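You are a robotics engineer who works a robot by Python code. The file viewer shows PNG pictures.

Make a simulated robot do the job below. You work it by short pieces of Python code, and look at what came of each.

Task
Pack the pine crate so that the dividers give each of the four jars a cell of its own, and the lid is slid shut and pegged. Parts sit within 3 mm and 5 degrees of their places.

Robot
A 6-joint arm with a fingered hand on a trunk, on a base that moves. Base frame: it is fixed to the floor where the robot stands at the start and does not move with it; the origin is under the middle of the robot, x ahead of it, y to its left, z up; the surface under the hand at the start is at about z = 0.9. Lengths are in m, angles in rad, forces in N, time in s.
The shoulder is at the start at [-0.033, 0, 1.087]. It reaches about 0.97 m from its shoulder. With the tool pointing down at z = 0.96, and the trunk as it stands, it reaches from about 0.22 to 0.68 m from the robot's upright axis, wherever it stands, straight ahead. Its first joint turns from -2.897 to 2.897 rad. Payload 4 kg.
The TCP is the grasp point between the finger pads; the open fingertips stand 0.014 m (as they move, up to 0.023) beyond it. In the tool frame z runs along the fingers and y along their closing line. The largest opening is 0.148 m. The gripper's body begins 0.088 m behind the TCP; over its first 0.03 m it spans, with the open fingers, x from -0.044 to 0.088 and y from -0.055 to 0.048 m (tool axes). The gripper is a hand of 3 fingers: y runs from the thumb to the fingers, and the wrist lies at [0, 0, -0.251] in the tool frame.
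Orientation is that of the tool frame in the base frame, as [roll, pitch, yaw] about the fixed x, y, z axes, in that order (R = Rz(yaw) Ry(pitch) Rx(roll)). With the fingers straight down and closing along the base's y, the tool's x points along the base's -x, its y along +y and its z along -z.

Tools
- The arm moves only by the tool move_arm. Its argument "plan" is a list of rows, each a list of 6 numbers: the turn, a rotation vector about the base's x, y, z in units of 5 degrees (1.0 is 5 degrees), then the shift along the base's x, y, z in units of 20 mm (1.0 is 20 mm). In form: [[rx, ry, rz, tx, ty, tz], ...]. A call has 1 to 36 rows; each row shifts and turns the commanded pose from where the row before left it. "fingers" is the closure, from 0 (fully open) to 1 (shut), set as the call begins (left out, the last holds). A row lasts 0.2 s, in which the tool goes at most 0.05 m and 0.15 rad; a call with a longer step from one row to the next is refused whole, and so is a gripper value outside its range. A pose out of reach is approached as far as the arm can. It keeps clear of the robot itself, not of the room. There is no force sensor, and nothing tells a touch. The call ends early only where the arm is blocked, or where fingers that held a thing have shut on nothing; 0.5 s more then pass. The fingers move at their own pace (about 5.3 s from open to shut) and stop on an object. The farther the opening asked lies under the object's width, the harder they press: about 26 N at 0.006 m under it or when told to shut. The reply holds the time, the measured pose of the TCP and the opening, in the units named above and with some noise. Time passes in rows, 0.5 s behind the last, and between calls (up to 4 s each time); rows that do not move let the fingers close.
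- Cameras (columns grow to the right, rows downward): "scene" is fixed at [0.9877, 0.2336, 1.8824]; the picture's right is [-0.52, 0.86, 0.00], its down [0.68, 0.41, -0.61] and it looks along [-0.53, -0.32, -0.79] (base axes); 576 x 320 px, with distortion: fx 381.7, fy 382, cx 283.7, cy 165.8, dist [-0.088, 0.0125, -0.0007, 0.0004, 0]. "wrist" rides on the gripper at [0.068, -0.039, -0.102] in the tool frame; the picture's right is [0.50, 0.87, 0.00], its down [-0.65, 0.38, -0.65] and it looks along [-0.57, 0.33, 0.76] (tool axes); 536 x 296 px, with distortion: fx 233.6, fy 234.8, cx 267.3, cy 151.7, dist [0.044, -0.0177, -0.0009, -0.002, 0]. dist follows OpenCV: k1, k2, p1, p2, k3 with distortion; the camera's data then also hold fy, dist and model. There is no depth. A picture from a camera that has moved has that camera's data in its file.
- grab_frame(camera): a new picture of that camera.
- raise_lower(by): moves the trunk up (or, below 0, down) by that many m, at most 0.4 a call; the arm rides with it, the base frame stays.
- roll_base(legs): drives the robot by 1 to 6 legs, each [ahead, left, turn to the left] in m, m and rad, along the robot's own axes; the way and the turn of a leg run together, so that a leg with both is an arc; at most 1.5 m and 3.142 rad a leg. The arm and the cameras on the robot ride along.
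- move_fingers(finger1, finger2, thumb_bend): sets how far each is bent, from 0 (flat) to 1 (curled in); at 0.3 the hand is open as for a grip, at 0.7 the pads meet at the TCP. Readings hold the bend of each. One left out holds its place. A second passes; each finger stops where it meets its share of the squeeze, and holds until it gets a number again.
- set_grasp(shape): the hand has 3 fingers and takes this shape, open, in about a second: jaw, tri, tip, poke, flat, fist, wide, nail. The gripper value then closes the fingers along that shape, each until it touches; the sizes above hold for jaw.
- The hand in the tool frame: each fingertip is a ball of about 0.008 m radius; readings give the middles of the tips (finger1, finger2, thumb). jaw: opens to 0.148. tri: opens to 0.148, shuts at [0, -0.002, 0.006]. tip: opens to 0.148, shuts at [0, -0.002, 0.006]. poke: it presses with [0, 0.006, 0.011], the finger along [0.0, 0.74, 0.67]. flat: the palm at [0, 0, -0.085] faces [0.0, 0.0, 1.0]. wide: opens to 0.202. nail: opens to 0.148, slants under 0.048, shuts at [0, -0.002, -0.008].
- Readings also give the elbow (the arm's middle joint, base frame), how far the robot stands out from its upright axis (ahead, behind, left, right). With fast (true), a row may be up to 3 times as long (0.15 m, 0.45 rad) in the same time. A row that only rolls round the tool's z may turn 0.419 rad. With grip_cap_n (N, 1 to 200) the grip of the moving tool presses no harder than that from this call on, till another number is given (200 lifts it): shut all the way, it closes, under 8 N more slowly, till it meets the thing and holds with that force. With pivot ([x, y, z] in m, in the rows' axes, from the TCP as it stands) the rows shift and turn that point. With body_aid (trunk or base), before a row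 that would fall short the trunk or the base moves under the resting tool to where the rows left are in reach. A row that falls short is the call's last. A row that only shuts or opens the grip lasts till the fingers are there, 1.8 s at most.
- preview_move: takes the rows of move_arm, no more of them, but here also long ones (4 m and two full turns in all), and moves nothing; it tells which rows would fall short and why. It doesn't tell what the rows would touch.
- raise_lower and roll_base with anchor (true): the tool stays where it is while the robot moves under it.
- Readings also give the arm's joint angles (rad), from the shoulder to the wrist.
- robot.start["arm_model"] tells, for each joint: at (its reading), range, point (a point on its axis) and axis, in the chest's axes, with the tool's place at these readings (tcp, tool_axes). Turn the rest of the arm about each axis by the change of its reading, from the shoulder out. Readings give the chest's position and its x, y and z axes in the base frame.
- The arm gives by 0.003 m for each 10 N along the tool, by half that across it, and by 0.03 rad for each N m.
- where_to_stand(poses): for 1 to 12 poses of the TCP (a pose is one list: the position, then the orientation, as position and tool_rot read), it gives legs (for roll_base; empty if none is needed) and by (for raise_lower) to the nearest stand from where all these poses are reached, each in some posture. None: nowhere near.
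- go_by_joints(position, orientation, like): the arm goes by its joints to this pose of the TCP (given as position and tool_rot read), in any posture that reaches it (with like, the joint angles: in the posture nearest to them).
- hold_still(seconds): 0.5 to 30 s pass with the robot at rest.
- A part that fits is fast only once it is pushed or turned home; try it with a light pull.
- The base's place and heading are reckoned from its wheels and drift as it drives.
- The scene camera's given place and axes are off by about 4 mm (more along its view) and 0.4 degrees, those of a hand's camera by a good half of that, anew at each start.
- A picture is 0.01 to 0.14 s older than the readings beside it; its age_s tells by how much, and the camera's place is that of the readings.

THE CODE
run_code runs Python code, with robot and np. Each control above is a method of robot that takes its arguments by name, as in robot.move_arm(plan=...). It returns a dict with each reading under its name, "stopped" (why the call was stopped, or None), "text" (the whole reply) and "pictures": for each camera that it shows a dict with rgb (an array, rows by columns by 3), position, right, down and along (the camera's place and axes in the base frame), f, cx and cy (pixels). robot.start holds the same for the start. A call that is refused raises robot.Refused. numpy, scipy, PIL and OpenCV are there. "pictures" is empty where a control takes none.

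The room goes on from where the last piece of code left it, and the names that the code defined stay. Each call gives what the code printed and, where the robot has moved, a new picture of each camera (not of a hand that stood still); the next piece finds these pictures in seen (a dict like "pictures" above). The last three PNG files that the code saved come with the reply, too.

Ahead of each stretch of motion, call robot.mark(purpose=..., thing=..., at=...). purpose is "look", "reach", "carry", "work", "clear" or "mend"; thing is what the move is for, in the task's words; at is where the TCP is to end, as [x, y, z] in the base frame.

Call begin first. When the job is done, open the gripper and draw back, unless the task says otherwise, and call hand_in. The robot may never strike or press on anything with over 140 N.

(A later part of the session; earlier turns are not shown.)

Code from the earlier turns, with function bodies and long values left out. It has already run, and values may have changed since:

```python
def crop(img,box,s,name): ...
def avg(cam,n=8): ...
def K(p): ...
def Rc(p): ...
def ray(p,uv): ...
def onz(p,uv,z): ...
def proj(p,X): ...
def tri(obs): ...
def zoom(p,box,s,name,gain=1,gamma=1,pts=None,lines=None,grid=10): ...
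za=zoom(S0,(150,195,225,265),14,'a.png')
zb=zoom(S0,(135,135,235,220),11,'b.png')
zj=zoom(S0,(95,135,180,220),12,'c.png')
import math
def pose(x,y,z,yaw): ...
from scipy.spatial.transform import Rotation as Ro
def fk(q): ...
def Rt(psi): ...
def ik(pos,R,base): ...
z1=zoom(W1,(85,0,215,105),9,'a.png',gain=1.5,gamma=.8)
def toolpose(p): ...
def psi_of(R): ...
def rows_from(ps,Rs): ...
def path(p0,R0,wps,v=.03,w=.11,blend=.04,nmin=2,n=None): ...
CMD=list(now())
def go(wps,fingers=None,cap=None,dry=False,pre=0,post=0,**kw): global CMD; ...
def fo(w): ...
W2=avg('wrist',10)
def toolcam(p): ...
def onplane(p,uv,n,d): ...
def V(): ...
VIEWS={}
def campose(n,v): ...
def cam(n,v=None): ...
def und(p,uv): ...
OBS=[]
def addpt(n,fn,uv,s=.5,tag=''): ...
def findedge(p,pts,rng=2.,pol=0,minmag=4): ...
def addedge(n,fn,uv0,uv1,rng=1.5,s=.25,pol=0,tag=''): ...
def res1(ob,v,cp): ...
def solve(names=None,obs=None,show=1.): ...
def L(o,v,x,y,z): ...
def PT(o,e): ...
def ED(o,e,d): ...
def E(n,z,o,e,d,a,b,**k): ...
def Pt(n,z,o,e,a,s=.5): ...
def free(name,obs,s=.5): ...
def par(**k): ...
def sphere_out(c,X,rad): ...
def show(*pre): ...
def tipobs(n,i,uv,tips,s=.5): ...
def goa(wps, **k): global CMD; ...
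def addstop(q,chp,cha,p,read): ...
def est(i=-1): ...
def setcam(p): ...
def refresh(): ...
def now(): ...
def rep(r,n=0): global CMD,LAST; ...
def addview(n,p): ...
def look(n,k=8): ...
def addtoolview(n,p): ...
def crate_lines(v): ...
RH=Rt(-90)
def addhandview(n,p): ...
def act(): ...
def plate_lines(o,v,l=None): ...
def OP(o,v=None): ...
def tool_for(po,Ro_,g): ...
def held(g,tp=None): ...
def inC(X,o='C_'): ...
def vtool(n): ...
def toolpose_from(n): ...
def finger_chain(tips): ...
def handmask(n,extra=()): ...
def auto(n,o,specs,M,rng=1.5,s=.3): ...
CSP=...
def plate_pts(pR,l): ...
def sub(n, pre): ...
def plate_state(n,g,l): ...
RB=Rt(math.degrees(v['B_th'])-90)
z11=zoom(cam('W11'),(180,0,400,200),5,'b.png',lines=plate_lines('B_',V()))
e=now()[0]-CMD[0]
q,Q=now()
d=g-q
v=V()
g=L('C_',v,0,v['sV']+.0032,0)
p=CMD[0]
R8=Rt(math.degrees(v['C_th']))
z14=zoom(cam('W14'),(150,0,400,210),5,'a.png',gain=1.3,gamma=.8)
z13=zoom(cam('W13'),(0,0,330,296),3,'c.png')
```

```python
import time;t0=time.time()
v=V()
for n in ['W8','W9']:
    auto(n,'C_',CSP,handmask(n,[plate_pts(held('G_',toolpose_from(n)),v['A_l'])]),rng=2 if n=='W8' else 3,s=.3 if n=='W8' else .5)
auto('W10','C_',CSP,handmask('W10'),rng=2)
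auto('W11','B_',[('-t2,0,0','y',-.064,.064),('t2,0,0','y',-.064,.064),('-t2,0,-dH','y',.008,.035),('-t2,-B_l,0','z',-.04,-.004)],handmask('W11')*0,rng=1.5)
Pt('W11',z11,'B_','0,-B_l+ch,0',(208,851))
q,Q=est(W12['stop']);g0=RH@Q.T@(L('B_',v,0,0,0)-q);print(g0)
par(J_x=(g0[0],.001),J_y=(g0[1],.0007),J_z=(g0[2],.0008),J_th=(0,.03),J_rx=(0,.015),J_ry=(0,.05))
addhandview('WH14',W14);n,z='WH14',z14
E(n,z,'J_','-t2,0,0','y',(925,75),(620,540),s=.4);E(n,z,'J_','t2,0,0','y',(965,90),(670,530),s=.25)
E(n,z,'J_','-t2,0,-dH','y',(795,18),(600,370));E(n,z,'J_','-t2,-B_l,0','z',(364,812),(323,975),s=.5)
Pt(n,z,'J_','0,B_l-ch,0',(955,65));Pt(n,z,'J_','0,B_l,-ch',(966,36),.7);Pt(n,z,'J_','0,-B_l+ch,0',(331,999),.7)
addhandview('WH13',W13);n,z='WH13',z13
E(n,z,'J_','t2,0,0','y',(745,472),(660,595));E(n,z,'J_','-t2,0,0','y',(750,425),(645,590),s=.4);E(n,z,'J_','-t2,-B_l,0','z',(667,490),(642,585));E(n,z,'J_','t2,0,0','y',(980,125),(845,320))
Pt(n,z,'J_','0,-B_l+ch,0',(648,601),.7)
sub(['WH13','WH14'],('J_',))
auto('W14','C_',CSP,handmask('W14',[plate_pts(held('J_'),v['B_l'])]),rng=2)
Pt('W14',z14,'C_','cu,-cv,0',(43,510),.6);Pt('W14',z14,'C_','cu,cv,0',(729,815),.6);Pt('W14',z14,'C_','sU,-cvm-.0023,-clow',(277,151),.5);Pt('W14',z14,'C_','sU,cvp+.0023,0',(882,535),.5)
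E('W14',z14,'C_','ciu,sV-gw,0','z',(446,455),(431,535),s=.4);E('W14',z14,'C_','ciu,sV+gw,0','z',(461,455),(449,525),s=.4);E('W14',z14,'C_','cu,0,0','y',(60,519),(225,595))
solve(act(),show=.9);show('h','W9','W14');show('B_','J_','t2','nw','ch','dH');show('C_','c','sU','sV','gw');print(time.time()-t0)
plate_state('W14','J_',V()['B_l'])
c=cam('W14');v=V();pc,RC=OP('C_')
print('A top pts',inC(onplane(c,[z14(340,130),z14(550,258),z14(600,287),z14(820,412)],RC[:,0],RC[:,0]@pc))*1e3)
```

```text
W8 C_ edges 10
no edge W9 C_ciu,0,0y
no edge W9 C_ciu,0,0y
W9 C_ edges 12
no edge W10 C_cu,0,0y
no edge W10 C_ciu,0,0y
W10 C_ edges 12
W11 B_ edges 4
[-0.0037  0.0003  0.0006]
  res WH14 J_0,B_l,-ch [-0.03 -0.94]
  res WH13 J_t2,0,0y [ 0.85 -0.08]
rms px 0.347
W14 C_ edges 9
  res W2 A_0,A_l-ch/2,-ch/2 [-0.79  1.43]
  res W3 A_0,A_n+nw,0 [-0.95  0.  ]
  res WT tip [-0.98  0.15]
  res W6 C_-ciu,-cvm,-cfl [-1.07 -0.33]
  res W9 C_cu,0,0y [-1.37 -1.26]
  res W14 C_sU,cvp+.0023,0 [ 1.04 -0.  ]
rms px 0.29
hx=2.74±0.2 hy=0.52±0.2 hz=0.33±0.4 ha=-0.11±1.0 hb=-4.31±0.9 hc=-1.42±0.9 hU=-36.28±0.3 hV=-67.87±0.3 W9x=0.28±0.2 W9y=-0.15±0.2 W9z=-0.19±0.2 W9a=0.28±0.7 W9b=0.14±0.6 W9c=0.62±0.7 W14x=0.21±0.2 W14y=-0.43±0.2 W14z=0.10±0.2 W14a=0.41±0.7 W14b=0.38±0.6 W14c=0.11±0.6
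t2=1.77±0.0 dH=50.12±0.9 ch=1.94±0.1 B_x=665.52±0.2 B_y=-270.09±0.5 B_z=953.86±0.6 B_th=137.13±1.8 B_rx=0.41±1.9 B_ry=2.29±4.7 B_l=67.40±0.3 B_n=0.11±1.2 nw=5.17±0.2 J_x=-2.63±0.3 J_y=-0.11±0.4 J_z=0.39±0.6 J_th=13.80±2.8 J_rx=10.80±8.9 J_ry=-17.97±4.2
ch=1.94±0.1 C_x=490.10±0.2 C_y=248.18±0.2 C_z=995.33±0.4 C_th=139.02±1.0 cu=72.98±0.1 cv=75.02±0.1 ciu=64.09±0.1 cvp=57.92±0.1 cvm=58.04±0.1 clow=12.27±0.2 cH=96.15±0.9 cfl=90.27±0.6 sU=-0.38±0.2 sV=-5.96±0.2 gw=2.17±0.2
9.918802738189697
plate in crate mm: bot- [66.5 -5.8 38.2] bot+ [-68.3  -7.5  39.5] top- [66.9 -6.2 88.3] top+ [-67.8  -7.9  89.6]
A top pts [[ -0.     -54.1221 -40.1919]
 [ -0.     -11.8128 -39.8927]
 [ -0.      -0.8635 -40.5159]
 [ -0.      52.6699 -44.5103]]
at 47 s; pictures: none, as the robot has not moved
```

```python
v=V();pc,RC=OP('C_');Z90=Ro.from_euler('z',90,degrees=True).as_matrix()
tg=tool_for(L('C_',v,0,-.0058,v['dH']+.004),RC@Z90,'J_');print(tg[0],psi_of(tg[1]))
CMD=list(toolpose_from('W14'))
r=go([tg],v=.015)
look('W15')
auto('W15','C_',CSP,handmask('W15',[plate_pts(held('J_'),v['B_l'])]),rng=2)
sub(['W15'],('W15',));show('W15');plate_state('W15','J_',v['B_l'])
zoom(cam('W15'),(120,0,420,210),4,'a.png',gain=1.3,gamma=.8,lines=crate_lines(V()))
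S15=avg('scene',8);addview('S15',S15)
zoom(cam('S15'),(345,200,435,295),10,'c.png',gain=1.5,gamma=.8)
```

```text
[0.4905 0.245  1.049 ] (np.float64(7.17), array([ 0.76, -0.93]))
rows 4 t 48.6 stopped None | pos [0.489  0.2446 1.0493] err mm [-1.5 -0.4  0.3] mrad [ 5.7 -1.1  3.4] psi 7.36 tilt [ 0.82 -0.61] | raw-fk [-1.   1.  -0.4 -0.5  1.4 -1.2] w 0.0032 bend [0.71, 0.71, 0.68] tips [[0.0056, 0.0042, 0.0055], [-0.005, 0.0046, 0.0046], [0.0, -0.0102, 0.0049]] q [-0.976, 0.48, 0.0, 1.339, -0.162, 1.236, -0.674] chest [0.1096, -0.2103, 1.0921]
W15 C_ edges 9
rms px 0.191
W15x=-0.26±0.1 W15y=-0.40±0.1 W15z=-0.08±0.1 W15a=0.24±0.6 W15b=-0.12±0.6 W15c=-0.46±0.7
plate in crate mm: bot- [65.8 -5.9  4.2] bot+ [-69.   -6.4   3.9] top- [65.7 -6.2 54.3] top+ [-69.1  -6.7  54. ]
at 49 s; pictures: scene, wrist, a.png, c.png
```

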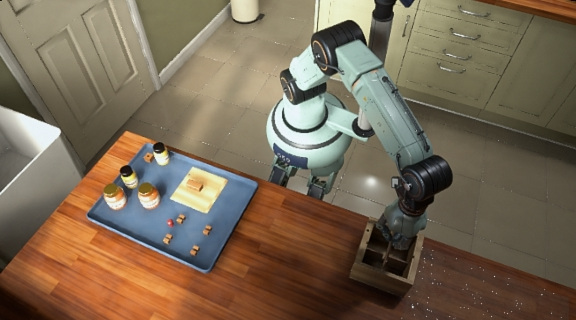

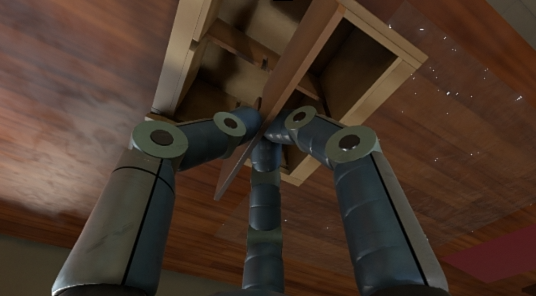

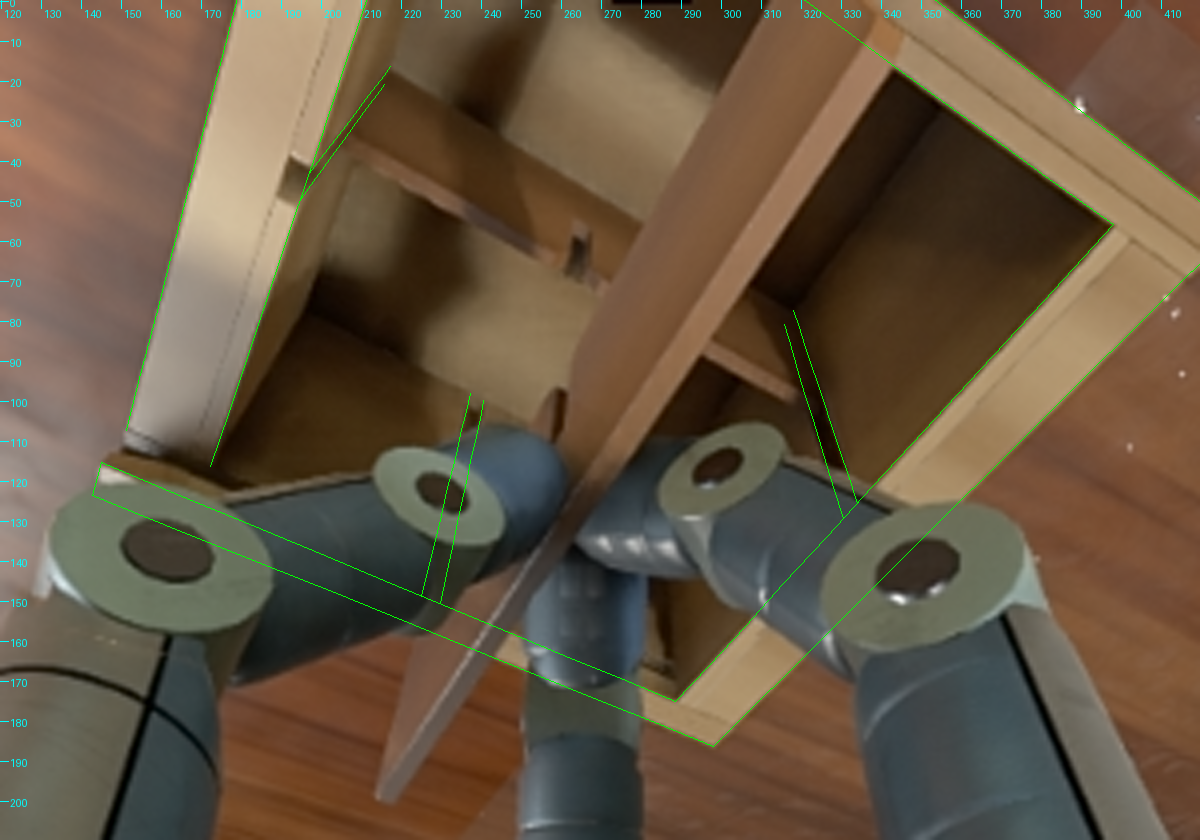

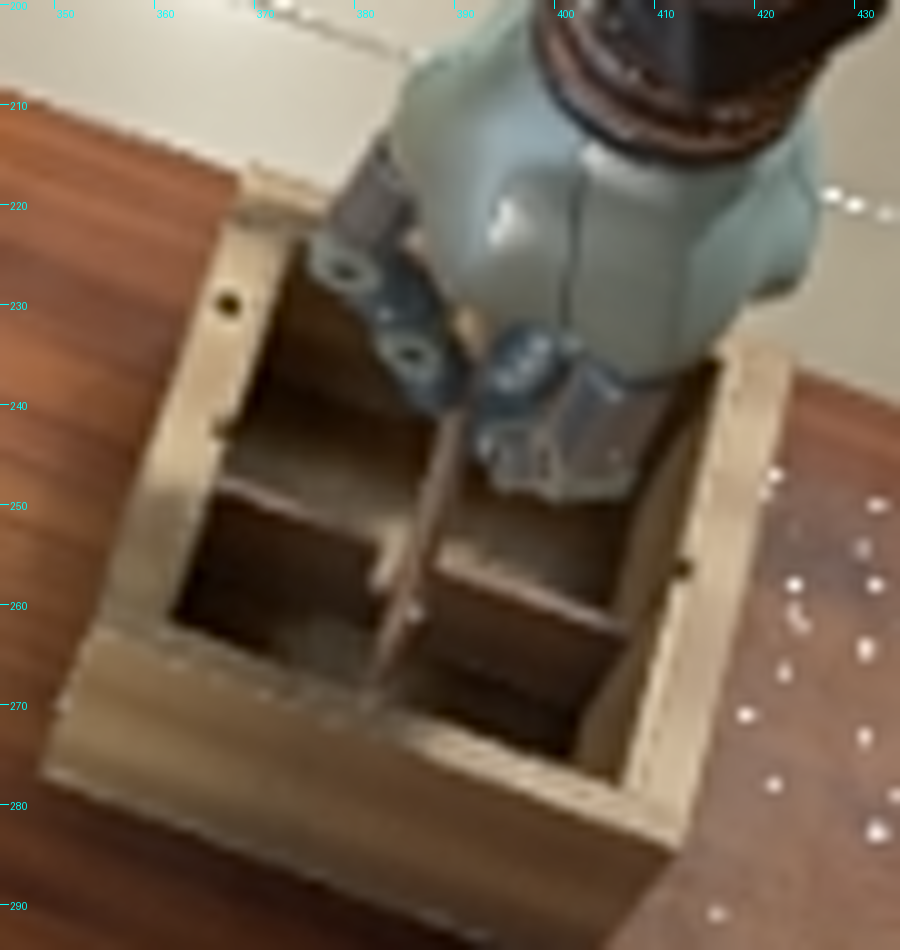

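```python
Rn=Ro.from_euler('z',-.003).as_matrix()@CMD[1]
r=go([(CMD[0]+RC@[.0017,.0003,-.001],Rn),(CMD[0]+RC@[.0017,.0003,-.022],Rn)],v=.003,blend=.0005)
look('W16');addhandview('WH16',W16)
auto('W16','C_',CSP,handmask('W16',[plate_pts(held('J_'),v['B_l'])]),rng=2)
sub(['W16'],('W16',));show('W16');plate_state('W16','J_',v['B_l'])
zoom(cam('WH16'),(190,0,400,210),5,'b.png',gain=1.5,gamma=.8,lines=plate_lines('J_',V(),v['B_l']))
```

```text
rows 11 t 50.8 stopped None | pos [0.4916 0.2463 1.0277] err mm [-0.5  0.8  0.7] mrad [ 6.1 -1.5 -3.9] psi 6.77 tilt [ 0.83 -0.59] | raw-fk [-0.4 -0.4 -1.  -1.7  0.5 -1. ] w 0.0032 bend [0.71, 0.71, 0.68] tips [[0.0056, 0.0042, 0.0055], [-0.005, 0.0046, 0.0046], [0.0, -0.0102, 0.0049]] q [-0.969, 0.504, 0.0, 1.361, -0.164, 1.189, -0.663] chest [0.1096, -0.2104, 1.0921]
W16 C_ edges 10
  res W16 C_0,cvp,0x [-0.73 -0.45]
rms px 0.261
W16x=0.04±0.1 W16y=-0.77±0.1 W16z=0.29±0.1 W16a=0.33±0.6 W16b=0.22±0.6 W16c=-0.70±0.6
plate in crate mm: bot- [ 68.4  -5.  -17.9] bot+ [-66.4  -4.2 -18.2] top- [68.3 -5.3 32.2] top+ [-66.5  -4.4  31.9]
at 51 s; pictures: scene, wrist, b.png
```

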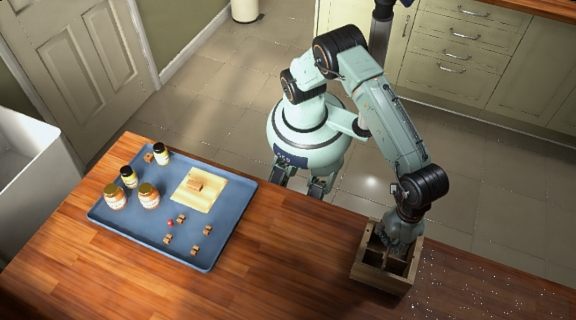

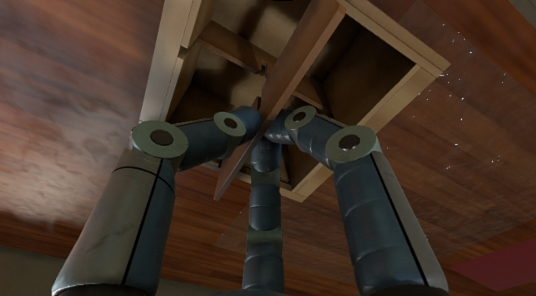

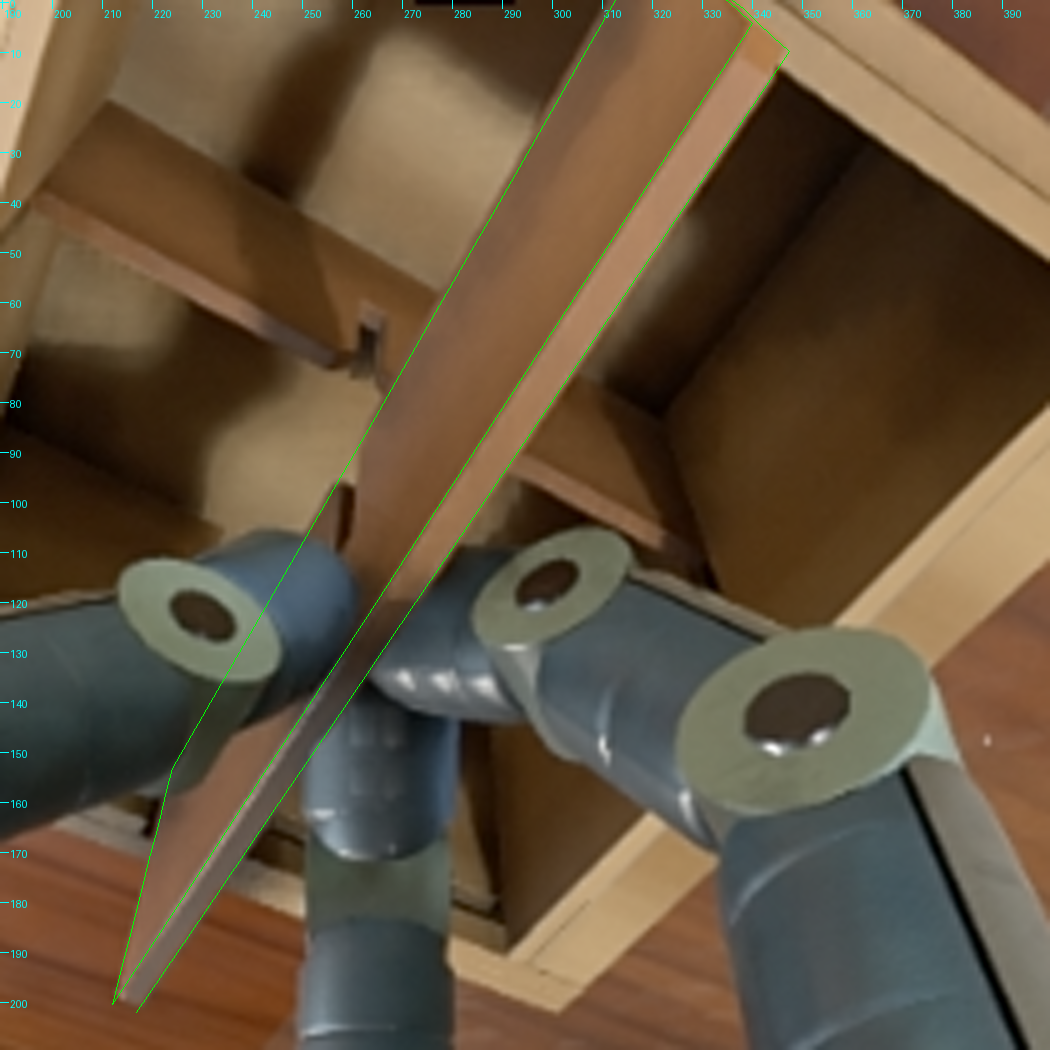

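```python
Rn=Ro.from_euler('z',.003).as_matrix()@CMD[1]
dz=.969-now()[0][2]
r=go([(CMD[0]+RC@[-.0007,-.0008,-.008],Rn),(CMD[0]+RC@[-.0007,-.0008,dz],Rn)],v=.006,blend=.002)
look('W17');addhandview('WH17',W17)
auto('W17','C_',CSP,handmask('W17',[plate_pts(held('J_'),v['B_l'])]),rng=3)
sub(['W17'],('W17',));show('W17');plate_state('W17','J_',v['B_l'])
zoom(cam('WH17'),(190,0,400,210),5,'b.png',gain=1.7,gamma=.8,lines=plate_lines('J_',V(),v['B_l']))
```

```text
rows 13 t 53.8 stopped None | pos [0.4907 0.2451 0.9705] err mm [-0.8  0.4  2.1] mrad [ 5.3 -2.3  2.6] psi 7.32 tilt [ 0.89 -0.63] | raw-fk [-0.6  0.3 -0.7 -0.5  1.8 -0.7] w 0.0032 bend [0.71, 0.71, 0.68] tips [[0.0056, 0.0042, 0.0055], [-0.005, 0.0046, 0.0046], [0.0, -0.0102, 0.0049]] q [-0.956, 0.555, 0.0, 1.445, -0.175, 1.054, -0.66] chest [0.1095, -0.2104, 1.0921]
W17 C_ edges 9
  res W17 C_cu,0,0y [-3.68  0.67]
rms px 0.935
W17x=0.01±0.1 W17y=-0.95±0.1 W17z=0.33±0.1 W17a=0.53±0.6 W17b=-0.16±0.6 W17c=-0.46±0.6
plate in crate mm: bot- [ 67.3  -5.7 -75.3] bot+ [-67.5  -6.  -75.7] top- [ 67.2  -5.9 -25.2] top+ [-67.6  -6.3 -25.5]
at 54 s; pictures: scene, wrist, b.png
```

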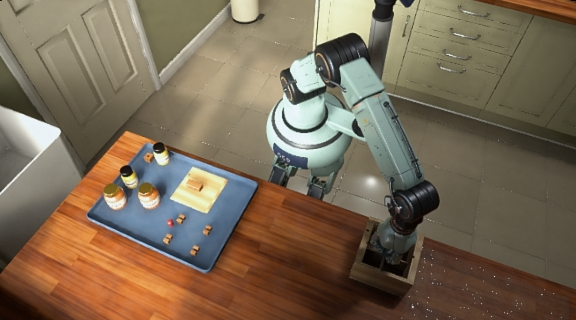

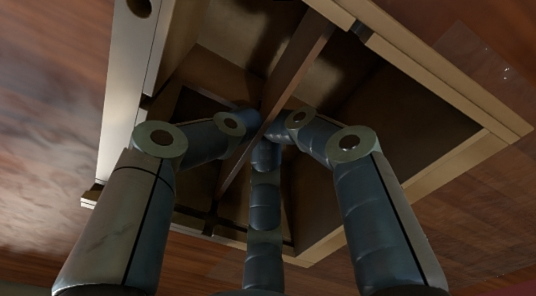

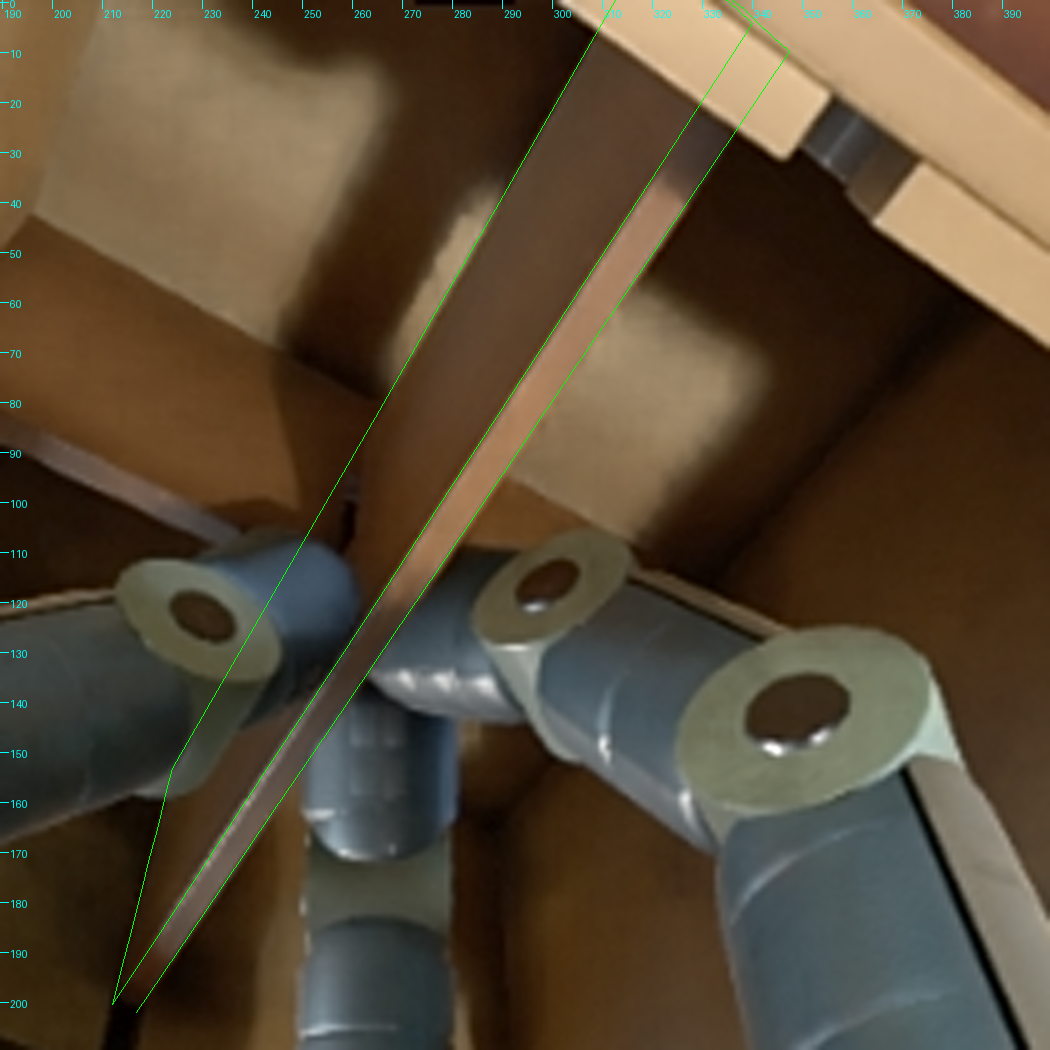

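```python
r=go([(CMD[0]+[0,0,-.001],None)],fingers=fo(.013),n=1,post=2)
look('W18')
def seated_lines():
    v=V();pc,RC=OP('C_');z=-v['cfl']+v['dH'];t=v['t2'];s=v['sV']
    return [(L('C_',v,*a),L('C_',v,*b)) for a,b in [((-.064,s-t,z),(.064,s-t,z)),((-.064,s+t,z),(.064,s+t,z)),((-t,-.058,z),(-t,.058,z)),((t,-.058,z),(t,.058,z))]]
auto('W18','C_',CSP[:1]+CSP[2:],handmask('W18'),rng=3);sub(['W18'],('W18',))
z18=zoom(cam('W18'),(150,0,400,220),5,'b.png',gain=1.7,gamma=.8,lines=seated_lines())
```

```text
rows 3 t 54.9 stopped None | pos [0.4907 0.2454 0.9692] err mm [-0.9  0.8  1.9] mrad [ 5.1 -2.1  2.8] psi 7.33 tilt [ 0.88 -0.64] | raw-fk [-0.6  0.4 -1.  -2.1  1.  -1. ] w 0.011 bend [0.68, 0.69, 0.66] tips [[0.0095, 0.0066, 0.0056], [-0.0081, 0.0067, 0.0053], [-0.0006, -0.0134, 0.0051]] q [-0.956, 0.557, 0.0, 1.445, -0.175, 1.052, -0.66] chest [0.1095, -0.2104, 1.0921]
no edge W18 C_-ciu,0,0y
W18 C_ edges 9
rms px 0.356
at 55 s; pictures: scene, wrist, b.png
```

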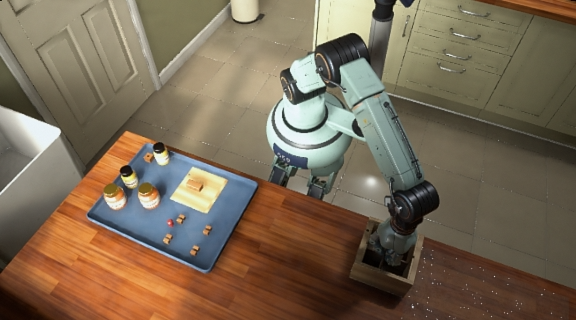

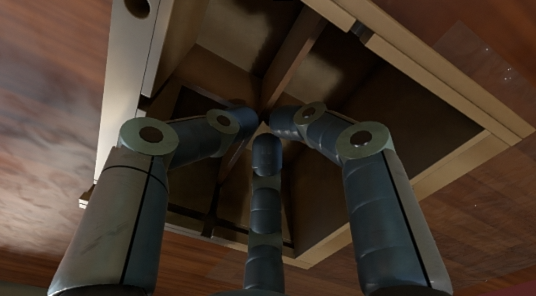

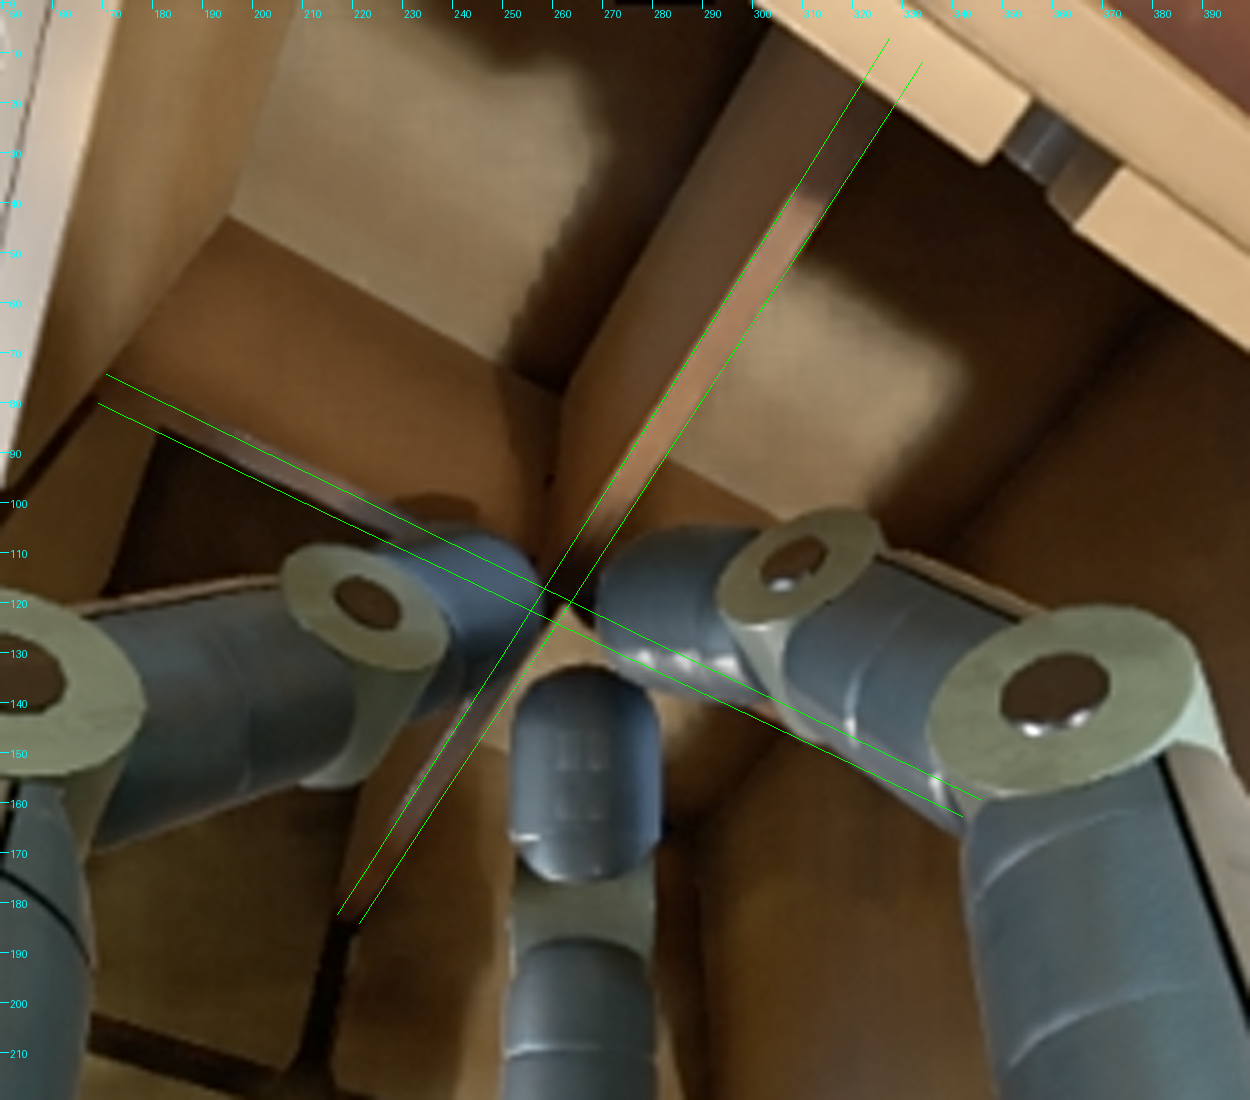

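```python
zj2=zoom(W2,(0,105,210,235),6,'a.png')
zj13=zoom(W13,(150,155,230,285),8,'b.png')
zj11=zoom(W11,(140,160,225,296),8,'c.png')
```

```text
at 55 s; pictures: a.png, b.png, c.png
```

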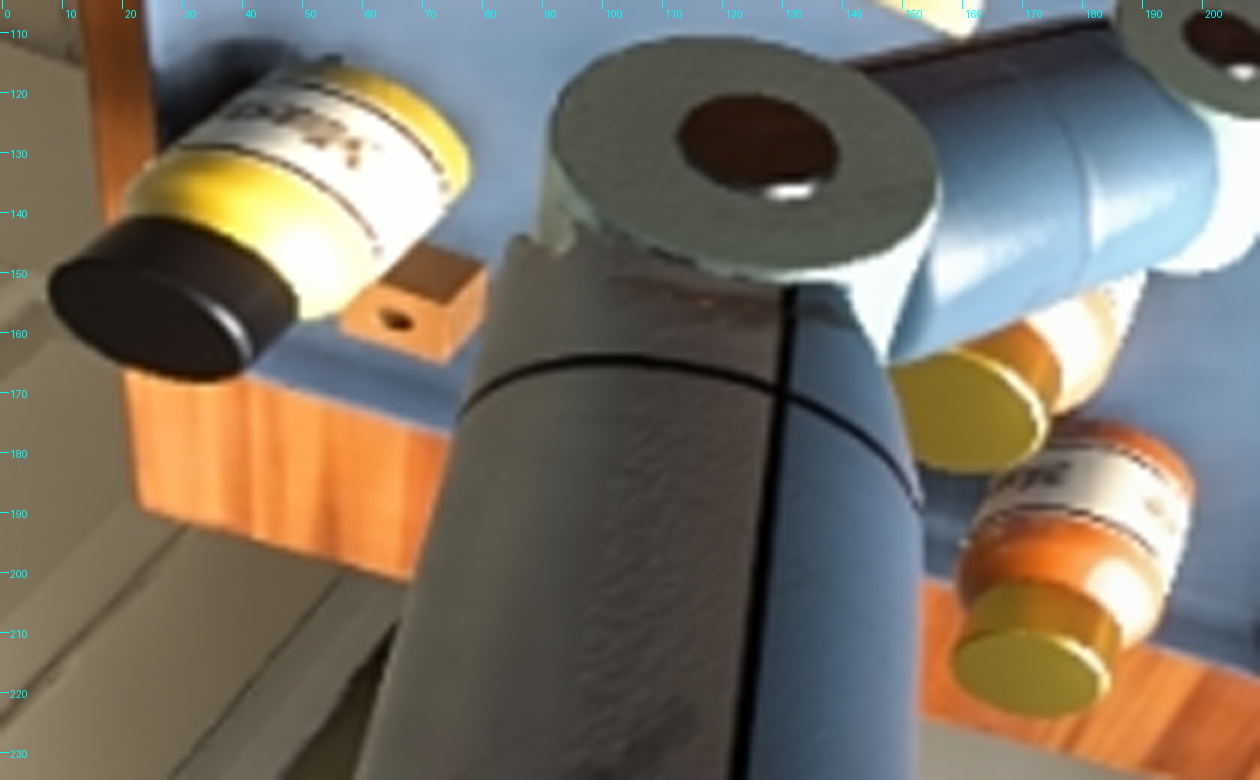

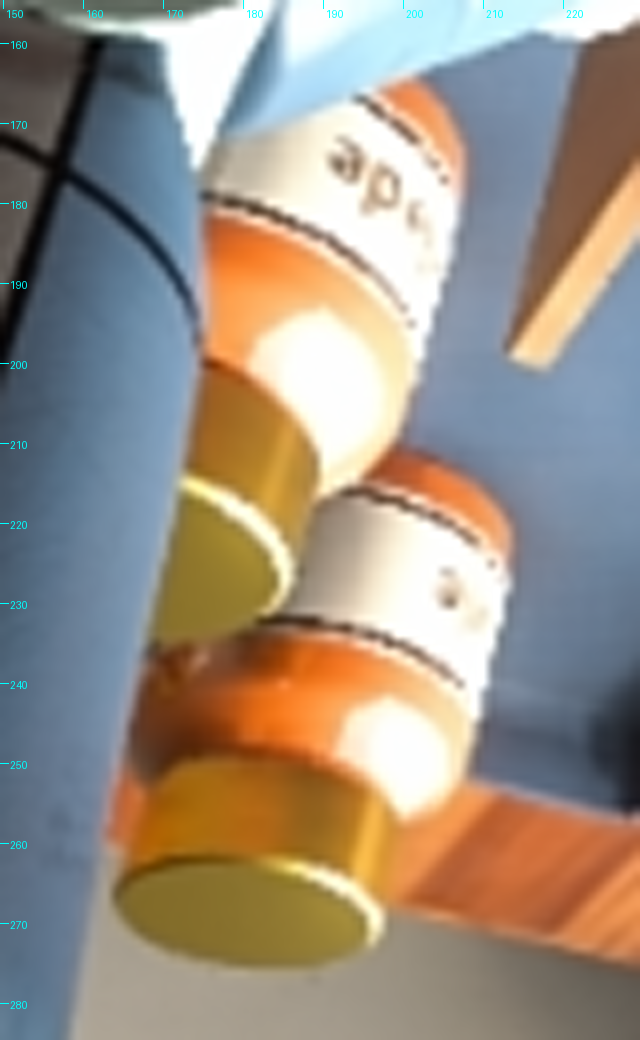

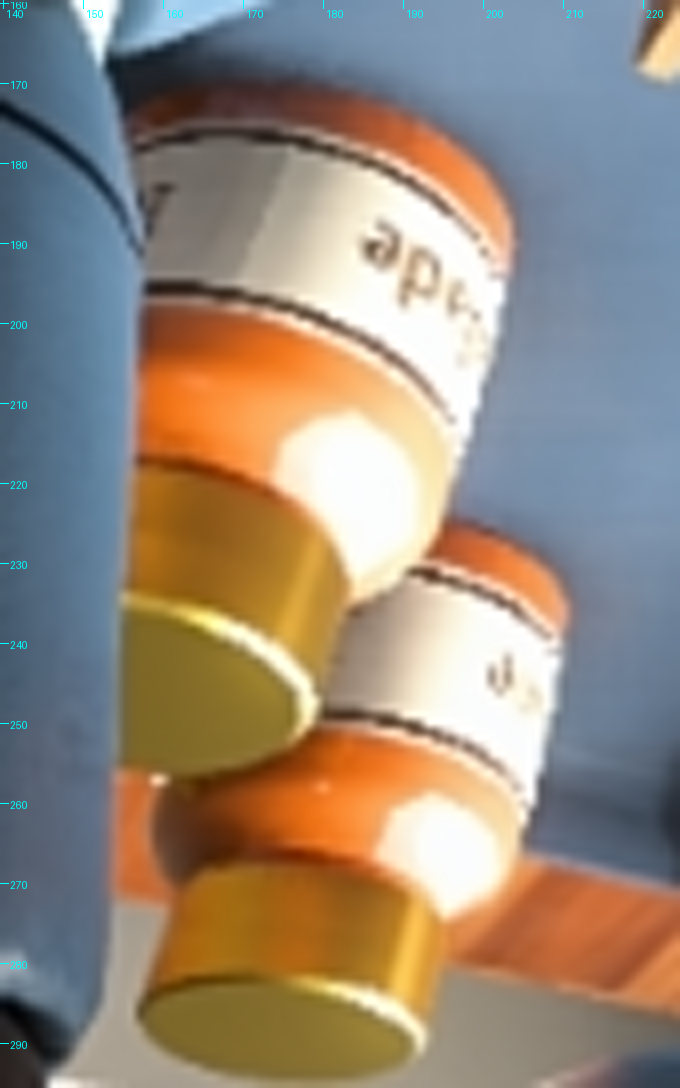

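```python
def circ(n,z,o,rexp,zexp,pts,s=.6):
    uv=np.array([z(*a) for a in pts]);q=und(VIEWS[n],uv);q=np.c_[q,np.ones(len(q))];cr=compile(rexp,'r','eval');cz=compile(zexp,'z','eval')
    def fn(v,oc,R,ob):
        rr=eval(cr,{},v);c=np.array([v[o+'x'],v[o+'y'],eval(cz,{},v)])
        Hm=np.c_[R[:,0]*rr,R[:,1]*rr,R@(c-oc)];Hi=np.linalg.inv(Hm);C=Hi.T@np.diag([1,1,-1.])@Hi
        g=q@C;return (g*q).sum(1)/(2*np.hypot(g[:,0],g[:,1]))
    OBS.append(dict(k='f',n=n,fn=fn,s=s,tag=o+rexp+zexp))
par(trz=(.9038,.001),bR=(.027,.005),bC=(.02,.005),bH=(.074,.006),bc=(.018,.005),mR=(.021,.005),mC=(.017,.005),mH=(.074,.006),mc=(.018,.005))
for o,(x,y) in dict(M1=(.524,-.515),M2=(.646,-.537),R2=(.72,-.526),R1=(.664,-.44)).items(): par(**{o+'x':(x,.02),o+'y':(y,.02)})
circ('W2',zj2,'M1','mC','trz+mH',[(48,290),(70,335),(130,370),(200,382),(245,365),(215,302),(130,260)])
circ('W2',zj2,'M1','mC','trz+mH-mc',[(140,216),(200,222),(265,255),(298,300)])
circ('W2',zj2,'M1','mR','trz',[(350,64),(410,83),(455,125),(471,165)])
circ('W2',zj2,'R2','bC','trz+bH',[(951,660),(975,698),(1040,718),(1095,705),(1110,680),(1075,640),(1010,628)])
circ('W2',zj2,'R1','bC','trz+bH',[(930,462),(985,472),(1035,455),(1048,425),(1010,372),(950,347)])
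circ('W13',zj13,'R2','bC','trz+bH',[(113,900),(160,948),(270,969),(355,955),(386,922),(330,873),(220,857)])
circ('W13',zj13,'R2','bC','trz+bH-bc',[(180,762),(250,756),(330,772),(385,803)])
circ('W13',zj13,'R1','bC','trz+bH',[(190,476),(255,512),(295,572),(260,622),(180,642)])
circ('W11',zj11,'R2','bC','trz+bH',[(138,1016),(190,1062),(300,1081),(390,1070),(428,1042),(370,995),(250,976)])
circ('W11',zj11,'R2','bC','trz+bH-bc',[(210,870),(290,862),(370,878),(425,905)])
circ('W11',zj11,'R1','bC','trz+bH',[(135,593),(240,622),(320,705),(280,755),(190,776)])
circ('W11',zj11,'R1','bC','trz+bH-bc',[(150,460),(230,473),(300,515),(345,570)])
circ('W11',zj11,'R1','bR','trz',[(180,95),(280,82),(380,102),(465,152),(510,215)])
circ('W11',zj11,'R2','bR','trz',[(460,522),(520,546),(562,585)])
circ('S0',zj,'R2','bC','trz+bH',[(103,665),(135,603),(200,578),(262,600),(275,640),(235,692),(160,715)],.7)
circ('S0',zj,'R1','bC','trz+bH',[(522,650),(555,592),(618,568),(672,592),(685,630),(645,685),(580,705)],.7)
circ('S0',zj,'M1','mC','trz+mH',[(697,148),(725,102),(775,85),(820,108),(745,188)],.7)
circ('S0',zj,'M2','mC','trz+mH',[(299,428),(330,380),(385,362),(432,385),(355,473)],.7)
circ('S0',zj,'M2','mR','trz',[(400,638),(445,650),(495,630),(520,585)],.7)
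circ('S0',zj,'M1','mR','trz',[(770,358),(815,370),(865,352),(893,310)],.7)
Pt('S0',za,'A_','0,A_n,-dH/2',(382,640),1.5)
addpt('S0',lambda v:np.array([v['f1x'],v['f1y'],v['f1z']]),zb(381,705),tag='f1')
names=[k for k in act() if k.startswith(('M1','M2','R1','R2','b','m','trz'))]+['sx','sy','sz','sa','sb','sc']
solve(names,[o for o in OBS if o['n'] in('S0','W2','W11','W13')],show=1.);show('M1','M2','R1','R2','b','m','trz','s')
print('peg',*tri([(cam('S0'),za(280,375)),(cam('W1'),z1(220,253))]),onz(cam('W11'),[z11(406,694)],V()['trz']))
```

```text
res W2 A_0,A_l-ch/2,-ch/2 [-0.79  1.43]
  res W13 R2bCtrz+bH-bc [ 0.58 -0.1  -0.69 -1.15]
  res W11 R1bCtrz+bH-bc [ 0.85  1.09 -0.06 -0.64]
  res S0 A_0,A_n,-dH/2 [1.15 0.11]
rms px 0.366
sx=-2.24±3.3 sy=1.67±3.7 sz=-9.81±1.1 sa=-0.40±3.6 sb=-1.04±2.8 sc=-0.82±1.3 sU=-0.38±0.2 sV=-5.96±0.2 trz=903.54±0.8 bR=28.27±0.8 bC=21.09±0.2 bH=71.02±0.7 bc=15.54±0.3 mR=20.86±1.3 mC=17.69±0.4 mH=71.95±1.3 mc=15.43±0.8 M1x=527.04±0.8 M1y=-515.49±1.9 M2x=651.02±1.4 M2y=-539.25±2.1 R2x=726.29±0.4 R2y=-526.75±1.1 R1x=669.45±0.3 R1y=-438.95±0.8
peg [ 0.704  -0.3232  0.9367] [array([-0.11, -0.06]), array([0.28, 0.05])] [ 0.7023 -0.3231  0.9035]
at 55 s; pictures: none, as the robot has not moved
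```

```python
def dvec(psi): a=math.radians(210+psi);return np.array([math.cos(a),math.sin(a),0])
def jar_grasp(o,psi,off):
    v=V();H=v['bH'] if o[0]=='R' else v['mH']
    return np.array([v[o+'x'],v[o+'y'],v['trz']+H-.0005])-dvec(psi)*off
p=CMD[0]
robot.mark(purpose="clear",thing="divider with the notch below",at=[p[0],p[1],1.03])
r=go([(p+[0,0,.06],None)],v=.025)
g=jar_grasp('R1',-45,.0084);print(g)
robot.mark(purpose="reach",thing="first marmalade jar",at=g.tolist())
r=goa([(p+[.01,-.04,.10],None),(g+[0,0.01,.09],Rt(-45)),(g+[0,0,.035],Rt(-45))],fingers=fo(.066),v=.04,blend=.06)
look('W19')
def circle_pts(c,rad,R=np.eye(3),n=36): return [np.array(c)+R@[rad*math.cos(t),rad*math.sin(t),0] for t in np.linspace(0,6.283,n,endpoint=False)]
def jar_pts(o):
    v=V();k='b' if o[0]=='R' else 'm';x,y,z=v[o+'x'],v[o+'y'],v['trz']
    return circle_pts((x,y,z),v[k+'R'])+circle_pts((x,y,z+v[k+'H']),v[k+'C'])+circle_pts((x,y,z+v[k+'H']-v[k+'c']),v[k+'C'])
z19=zoom(cam('W19'),(170,10,350,170),6,'a.png',pts=jar_pts('R1'))
z19l=zoom(cam('W19'),(0,0,200,220),5,'b.png',pts=jar_pts('R2')+jar_pts('M2'))
```

```text
rows 4 t 56.2 stopped None | pos [0.491  0.2462 1.0287] err mm [-0.6  1.5  1.4] mrad [ 6.4 -1.7  1.2] psi 7.24 tilt [ 0.86 -0.57] | raw-fk [-0.5 -0.4 -0.7 -2.3  2.2  2.2] w 0.0135 bend [0.67, 0.67, 0.67] tips [[0.0117, 0.0076, 0.0065], [-0.0117, 0.0066, 0.006], [-0.0004, -0.0149, 0.0063]] q [-0.97, 0.501, 0.0, 1.363, -0.164, 1.189, -0.67] chest [0.1096, -0.2103, 1.0921]
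[ 0.6776 -0.4411  0.9741]
rows 22 t 61.1 stopped None | pos [ 0.6765 -0.4406  1.0076] err mm [-1.1  0.5 -1.4] mrad [-1.2  4.6 -0.3] psi -45.02 tilt [-0.27 -0.07] | raw-fk [-0.6 -0.1 -0.4  0.7  1.8  0.3] w 0.0665 bend [0.52, 0.52, 0.52] tips [[0.0346, 0.0199, 0.0057], [-0.0353, 0.0219, 0.0059], [-0.0004, -0.0414, 0.0063]] q [0.431, 0.494, 0.0, 1.347, 0.07, 1.157, -1.237] chest [0.1096, -0.2103, 1.0921]
at 61 s; pictures: scene, wrist, a.png, b.png
```

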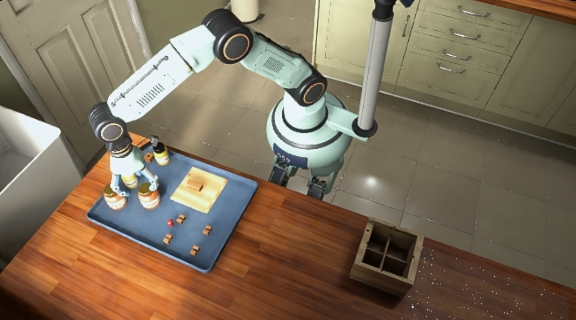

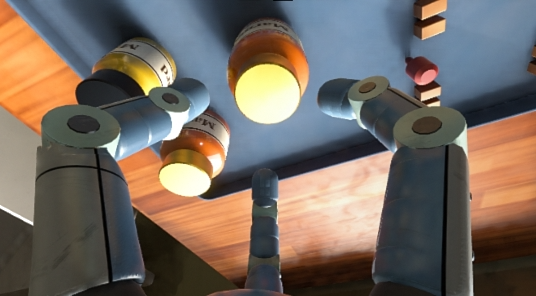

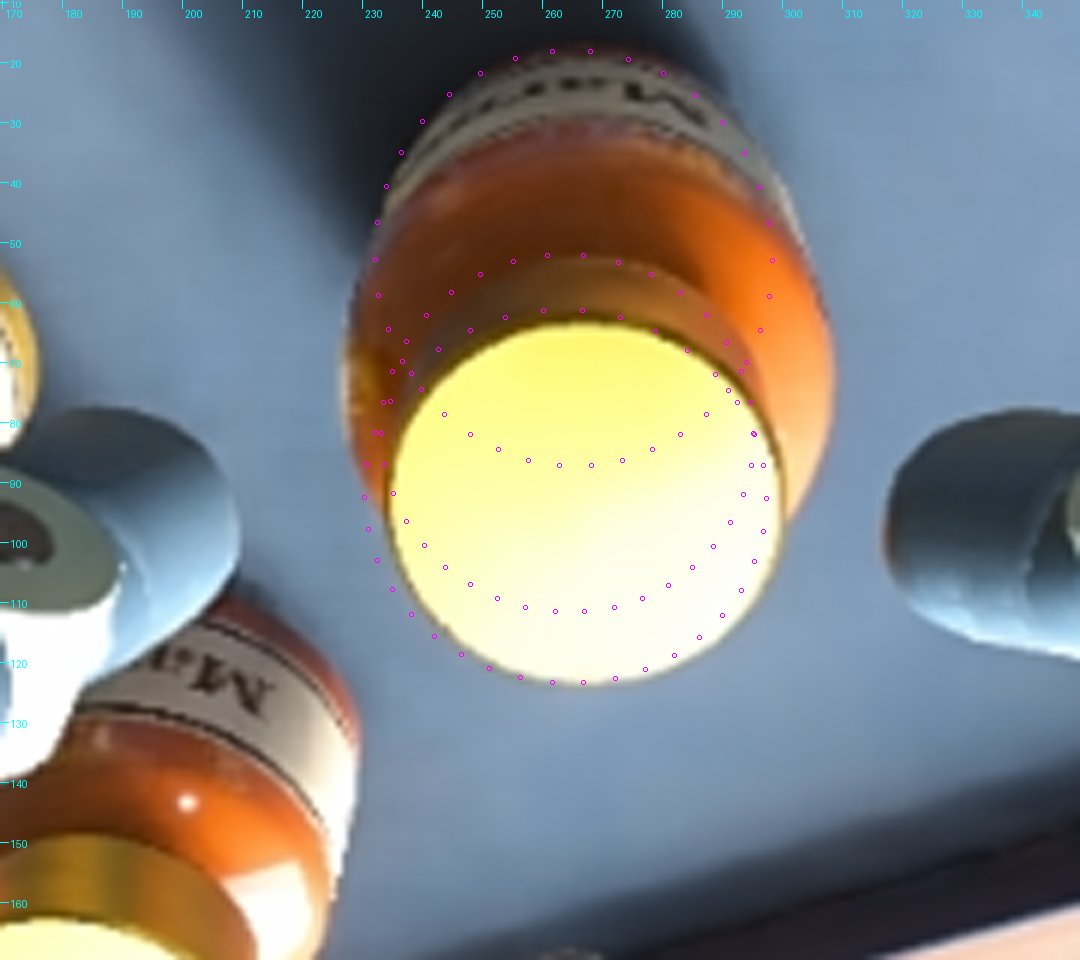

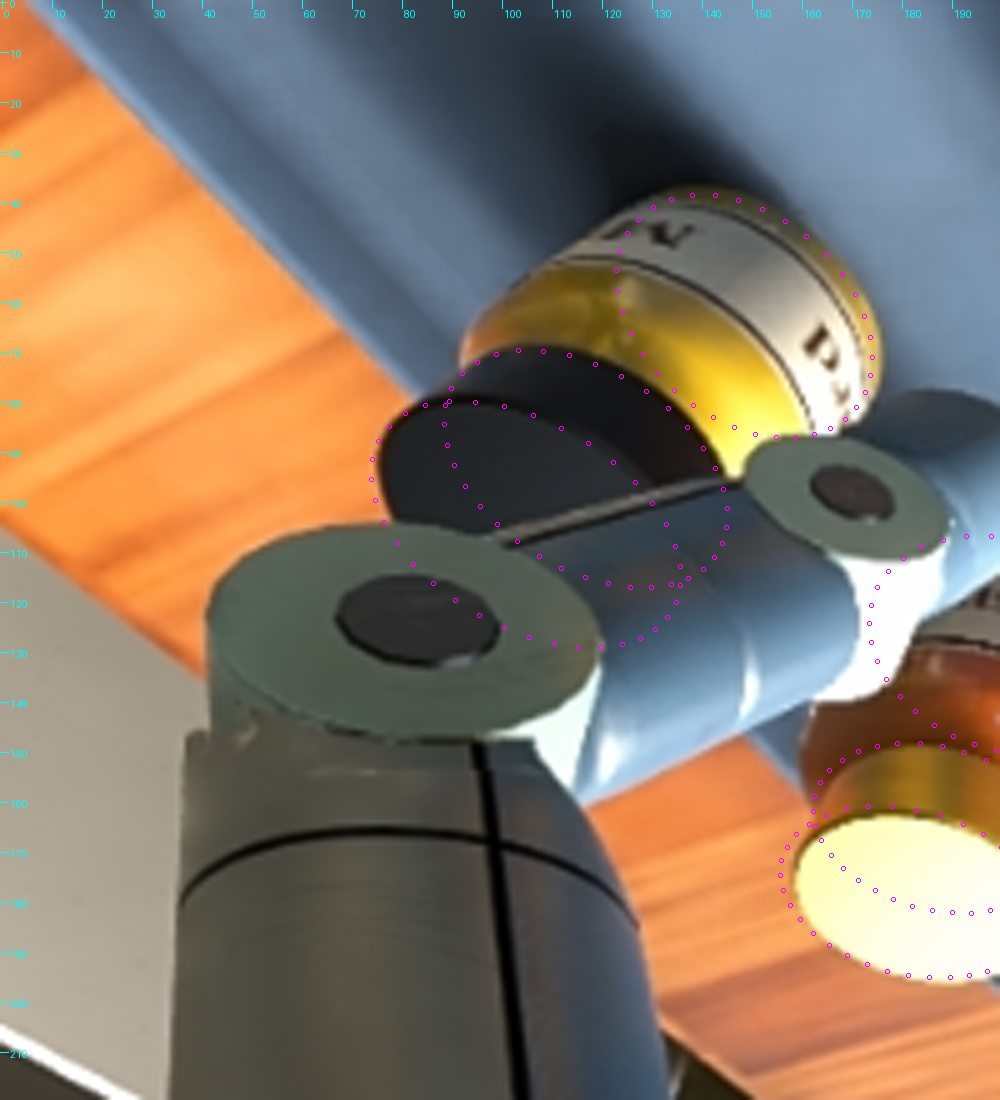

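```python
def loc(n,z,o,items):
    # place of a jar from one close picture alone
    k0=len(OBS)
    for rexp,zexp,pts in items: circ(n,z,o,rexp,zexp,pts)
    ob=OBS[k0:];del OBS[k0:];solve([o+'x',o+'y'],ob,show=1.2);show(o)
loc('W19',z19,'R1',[('bC','trz+bH',[(385,510),(420,610),(500,670),(590,686),(690,660),(760,590),(786,500)]),('bC','trz+bH-bc',[(590,255),(680,278),(745,340),(490,282)])])
loc('W19',z19l,'R2',[('bC','trz+bH',[(790,875),(830,940),(900,975),(960,983)]),('bC','trz+bH-bc',[(850,755),(920,743)])])
loc('W19',z19l,'M2',[('mC','trz+mH',[(377,465),(390,515),(395,415),(470,396)]),('mC','trz+mH-mc',[(520,344),(620,368),(700,435)])])
c=cam('W19');v=V()
for z in(.04,.045,.05): X=onz(c,[z19(340,370),z19(836,370)],v['trz']+z);print(z,np.linalg.norm(X[0]-X[1]),X.mean(0))
zp=zoom(c,(390,40,455,100),14,'a.png',gain=1.2)
```

```text
rms px 0.328
R1x=670.16±0.2 R1y=-437.02±0.2
rms px 0.586
R2x=726.75±0.4 R2y=-525.55±0.4
rms px 0.347
M2x=650.49±0.2 M2y=-538.16±0.3
0.04 0.05972417314516011 [ 0.6673 -0.4361  0.9435]
0.045 0.057930768475627815 [ 0.6653 -0.4356  0.9485]
0.05 0.05613736380609562 [ 0.6634 -0.435   0.9535]
at 61 s; pictures: a.png
```

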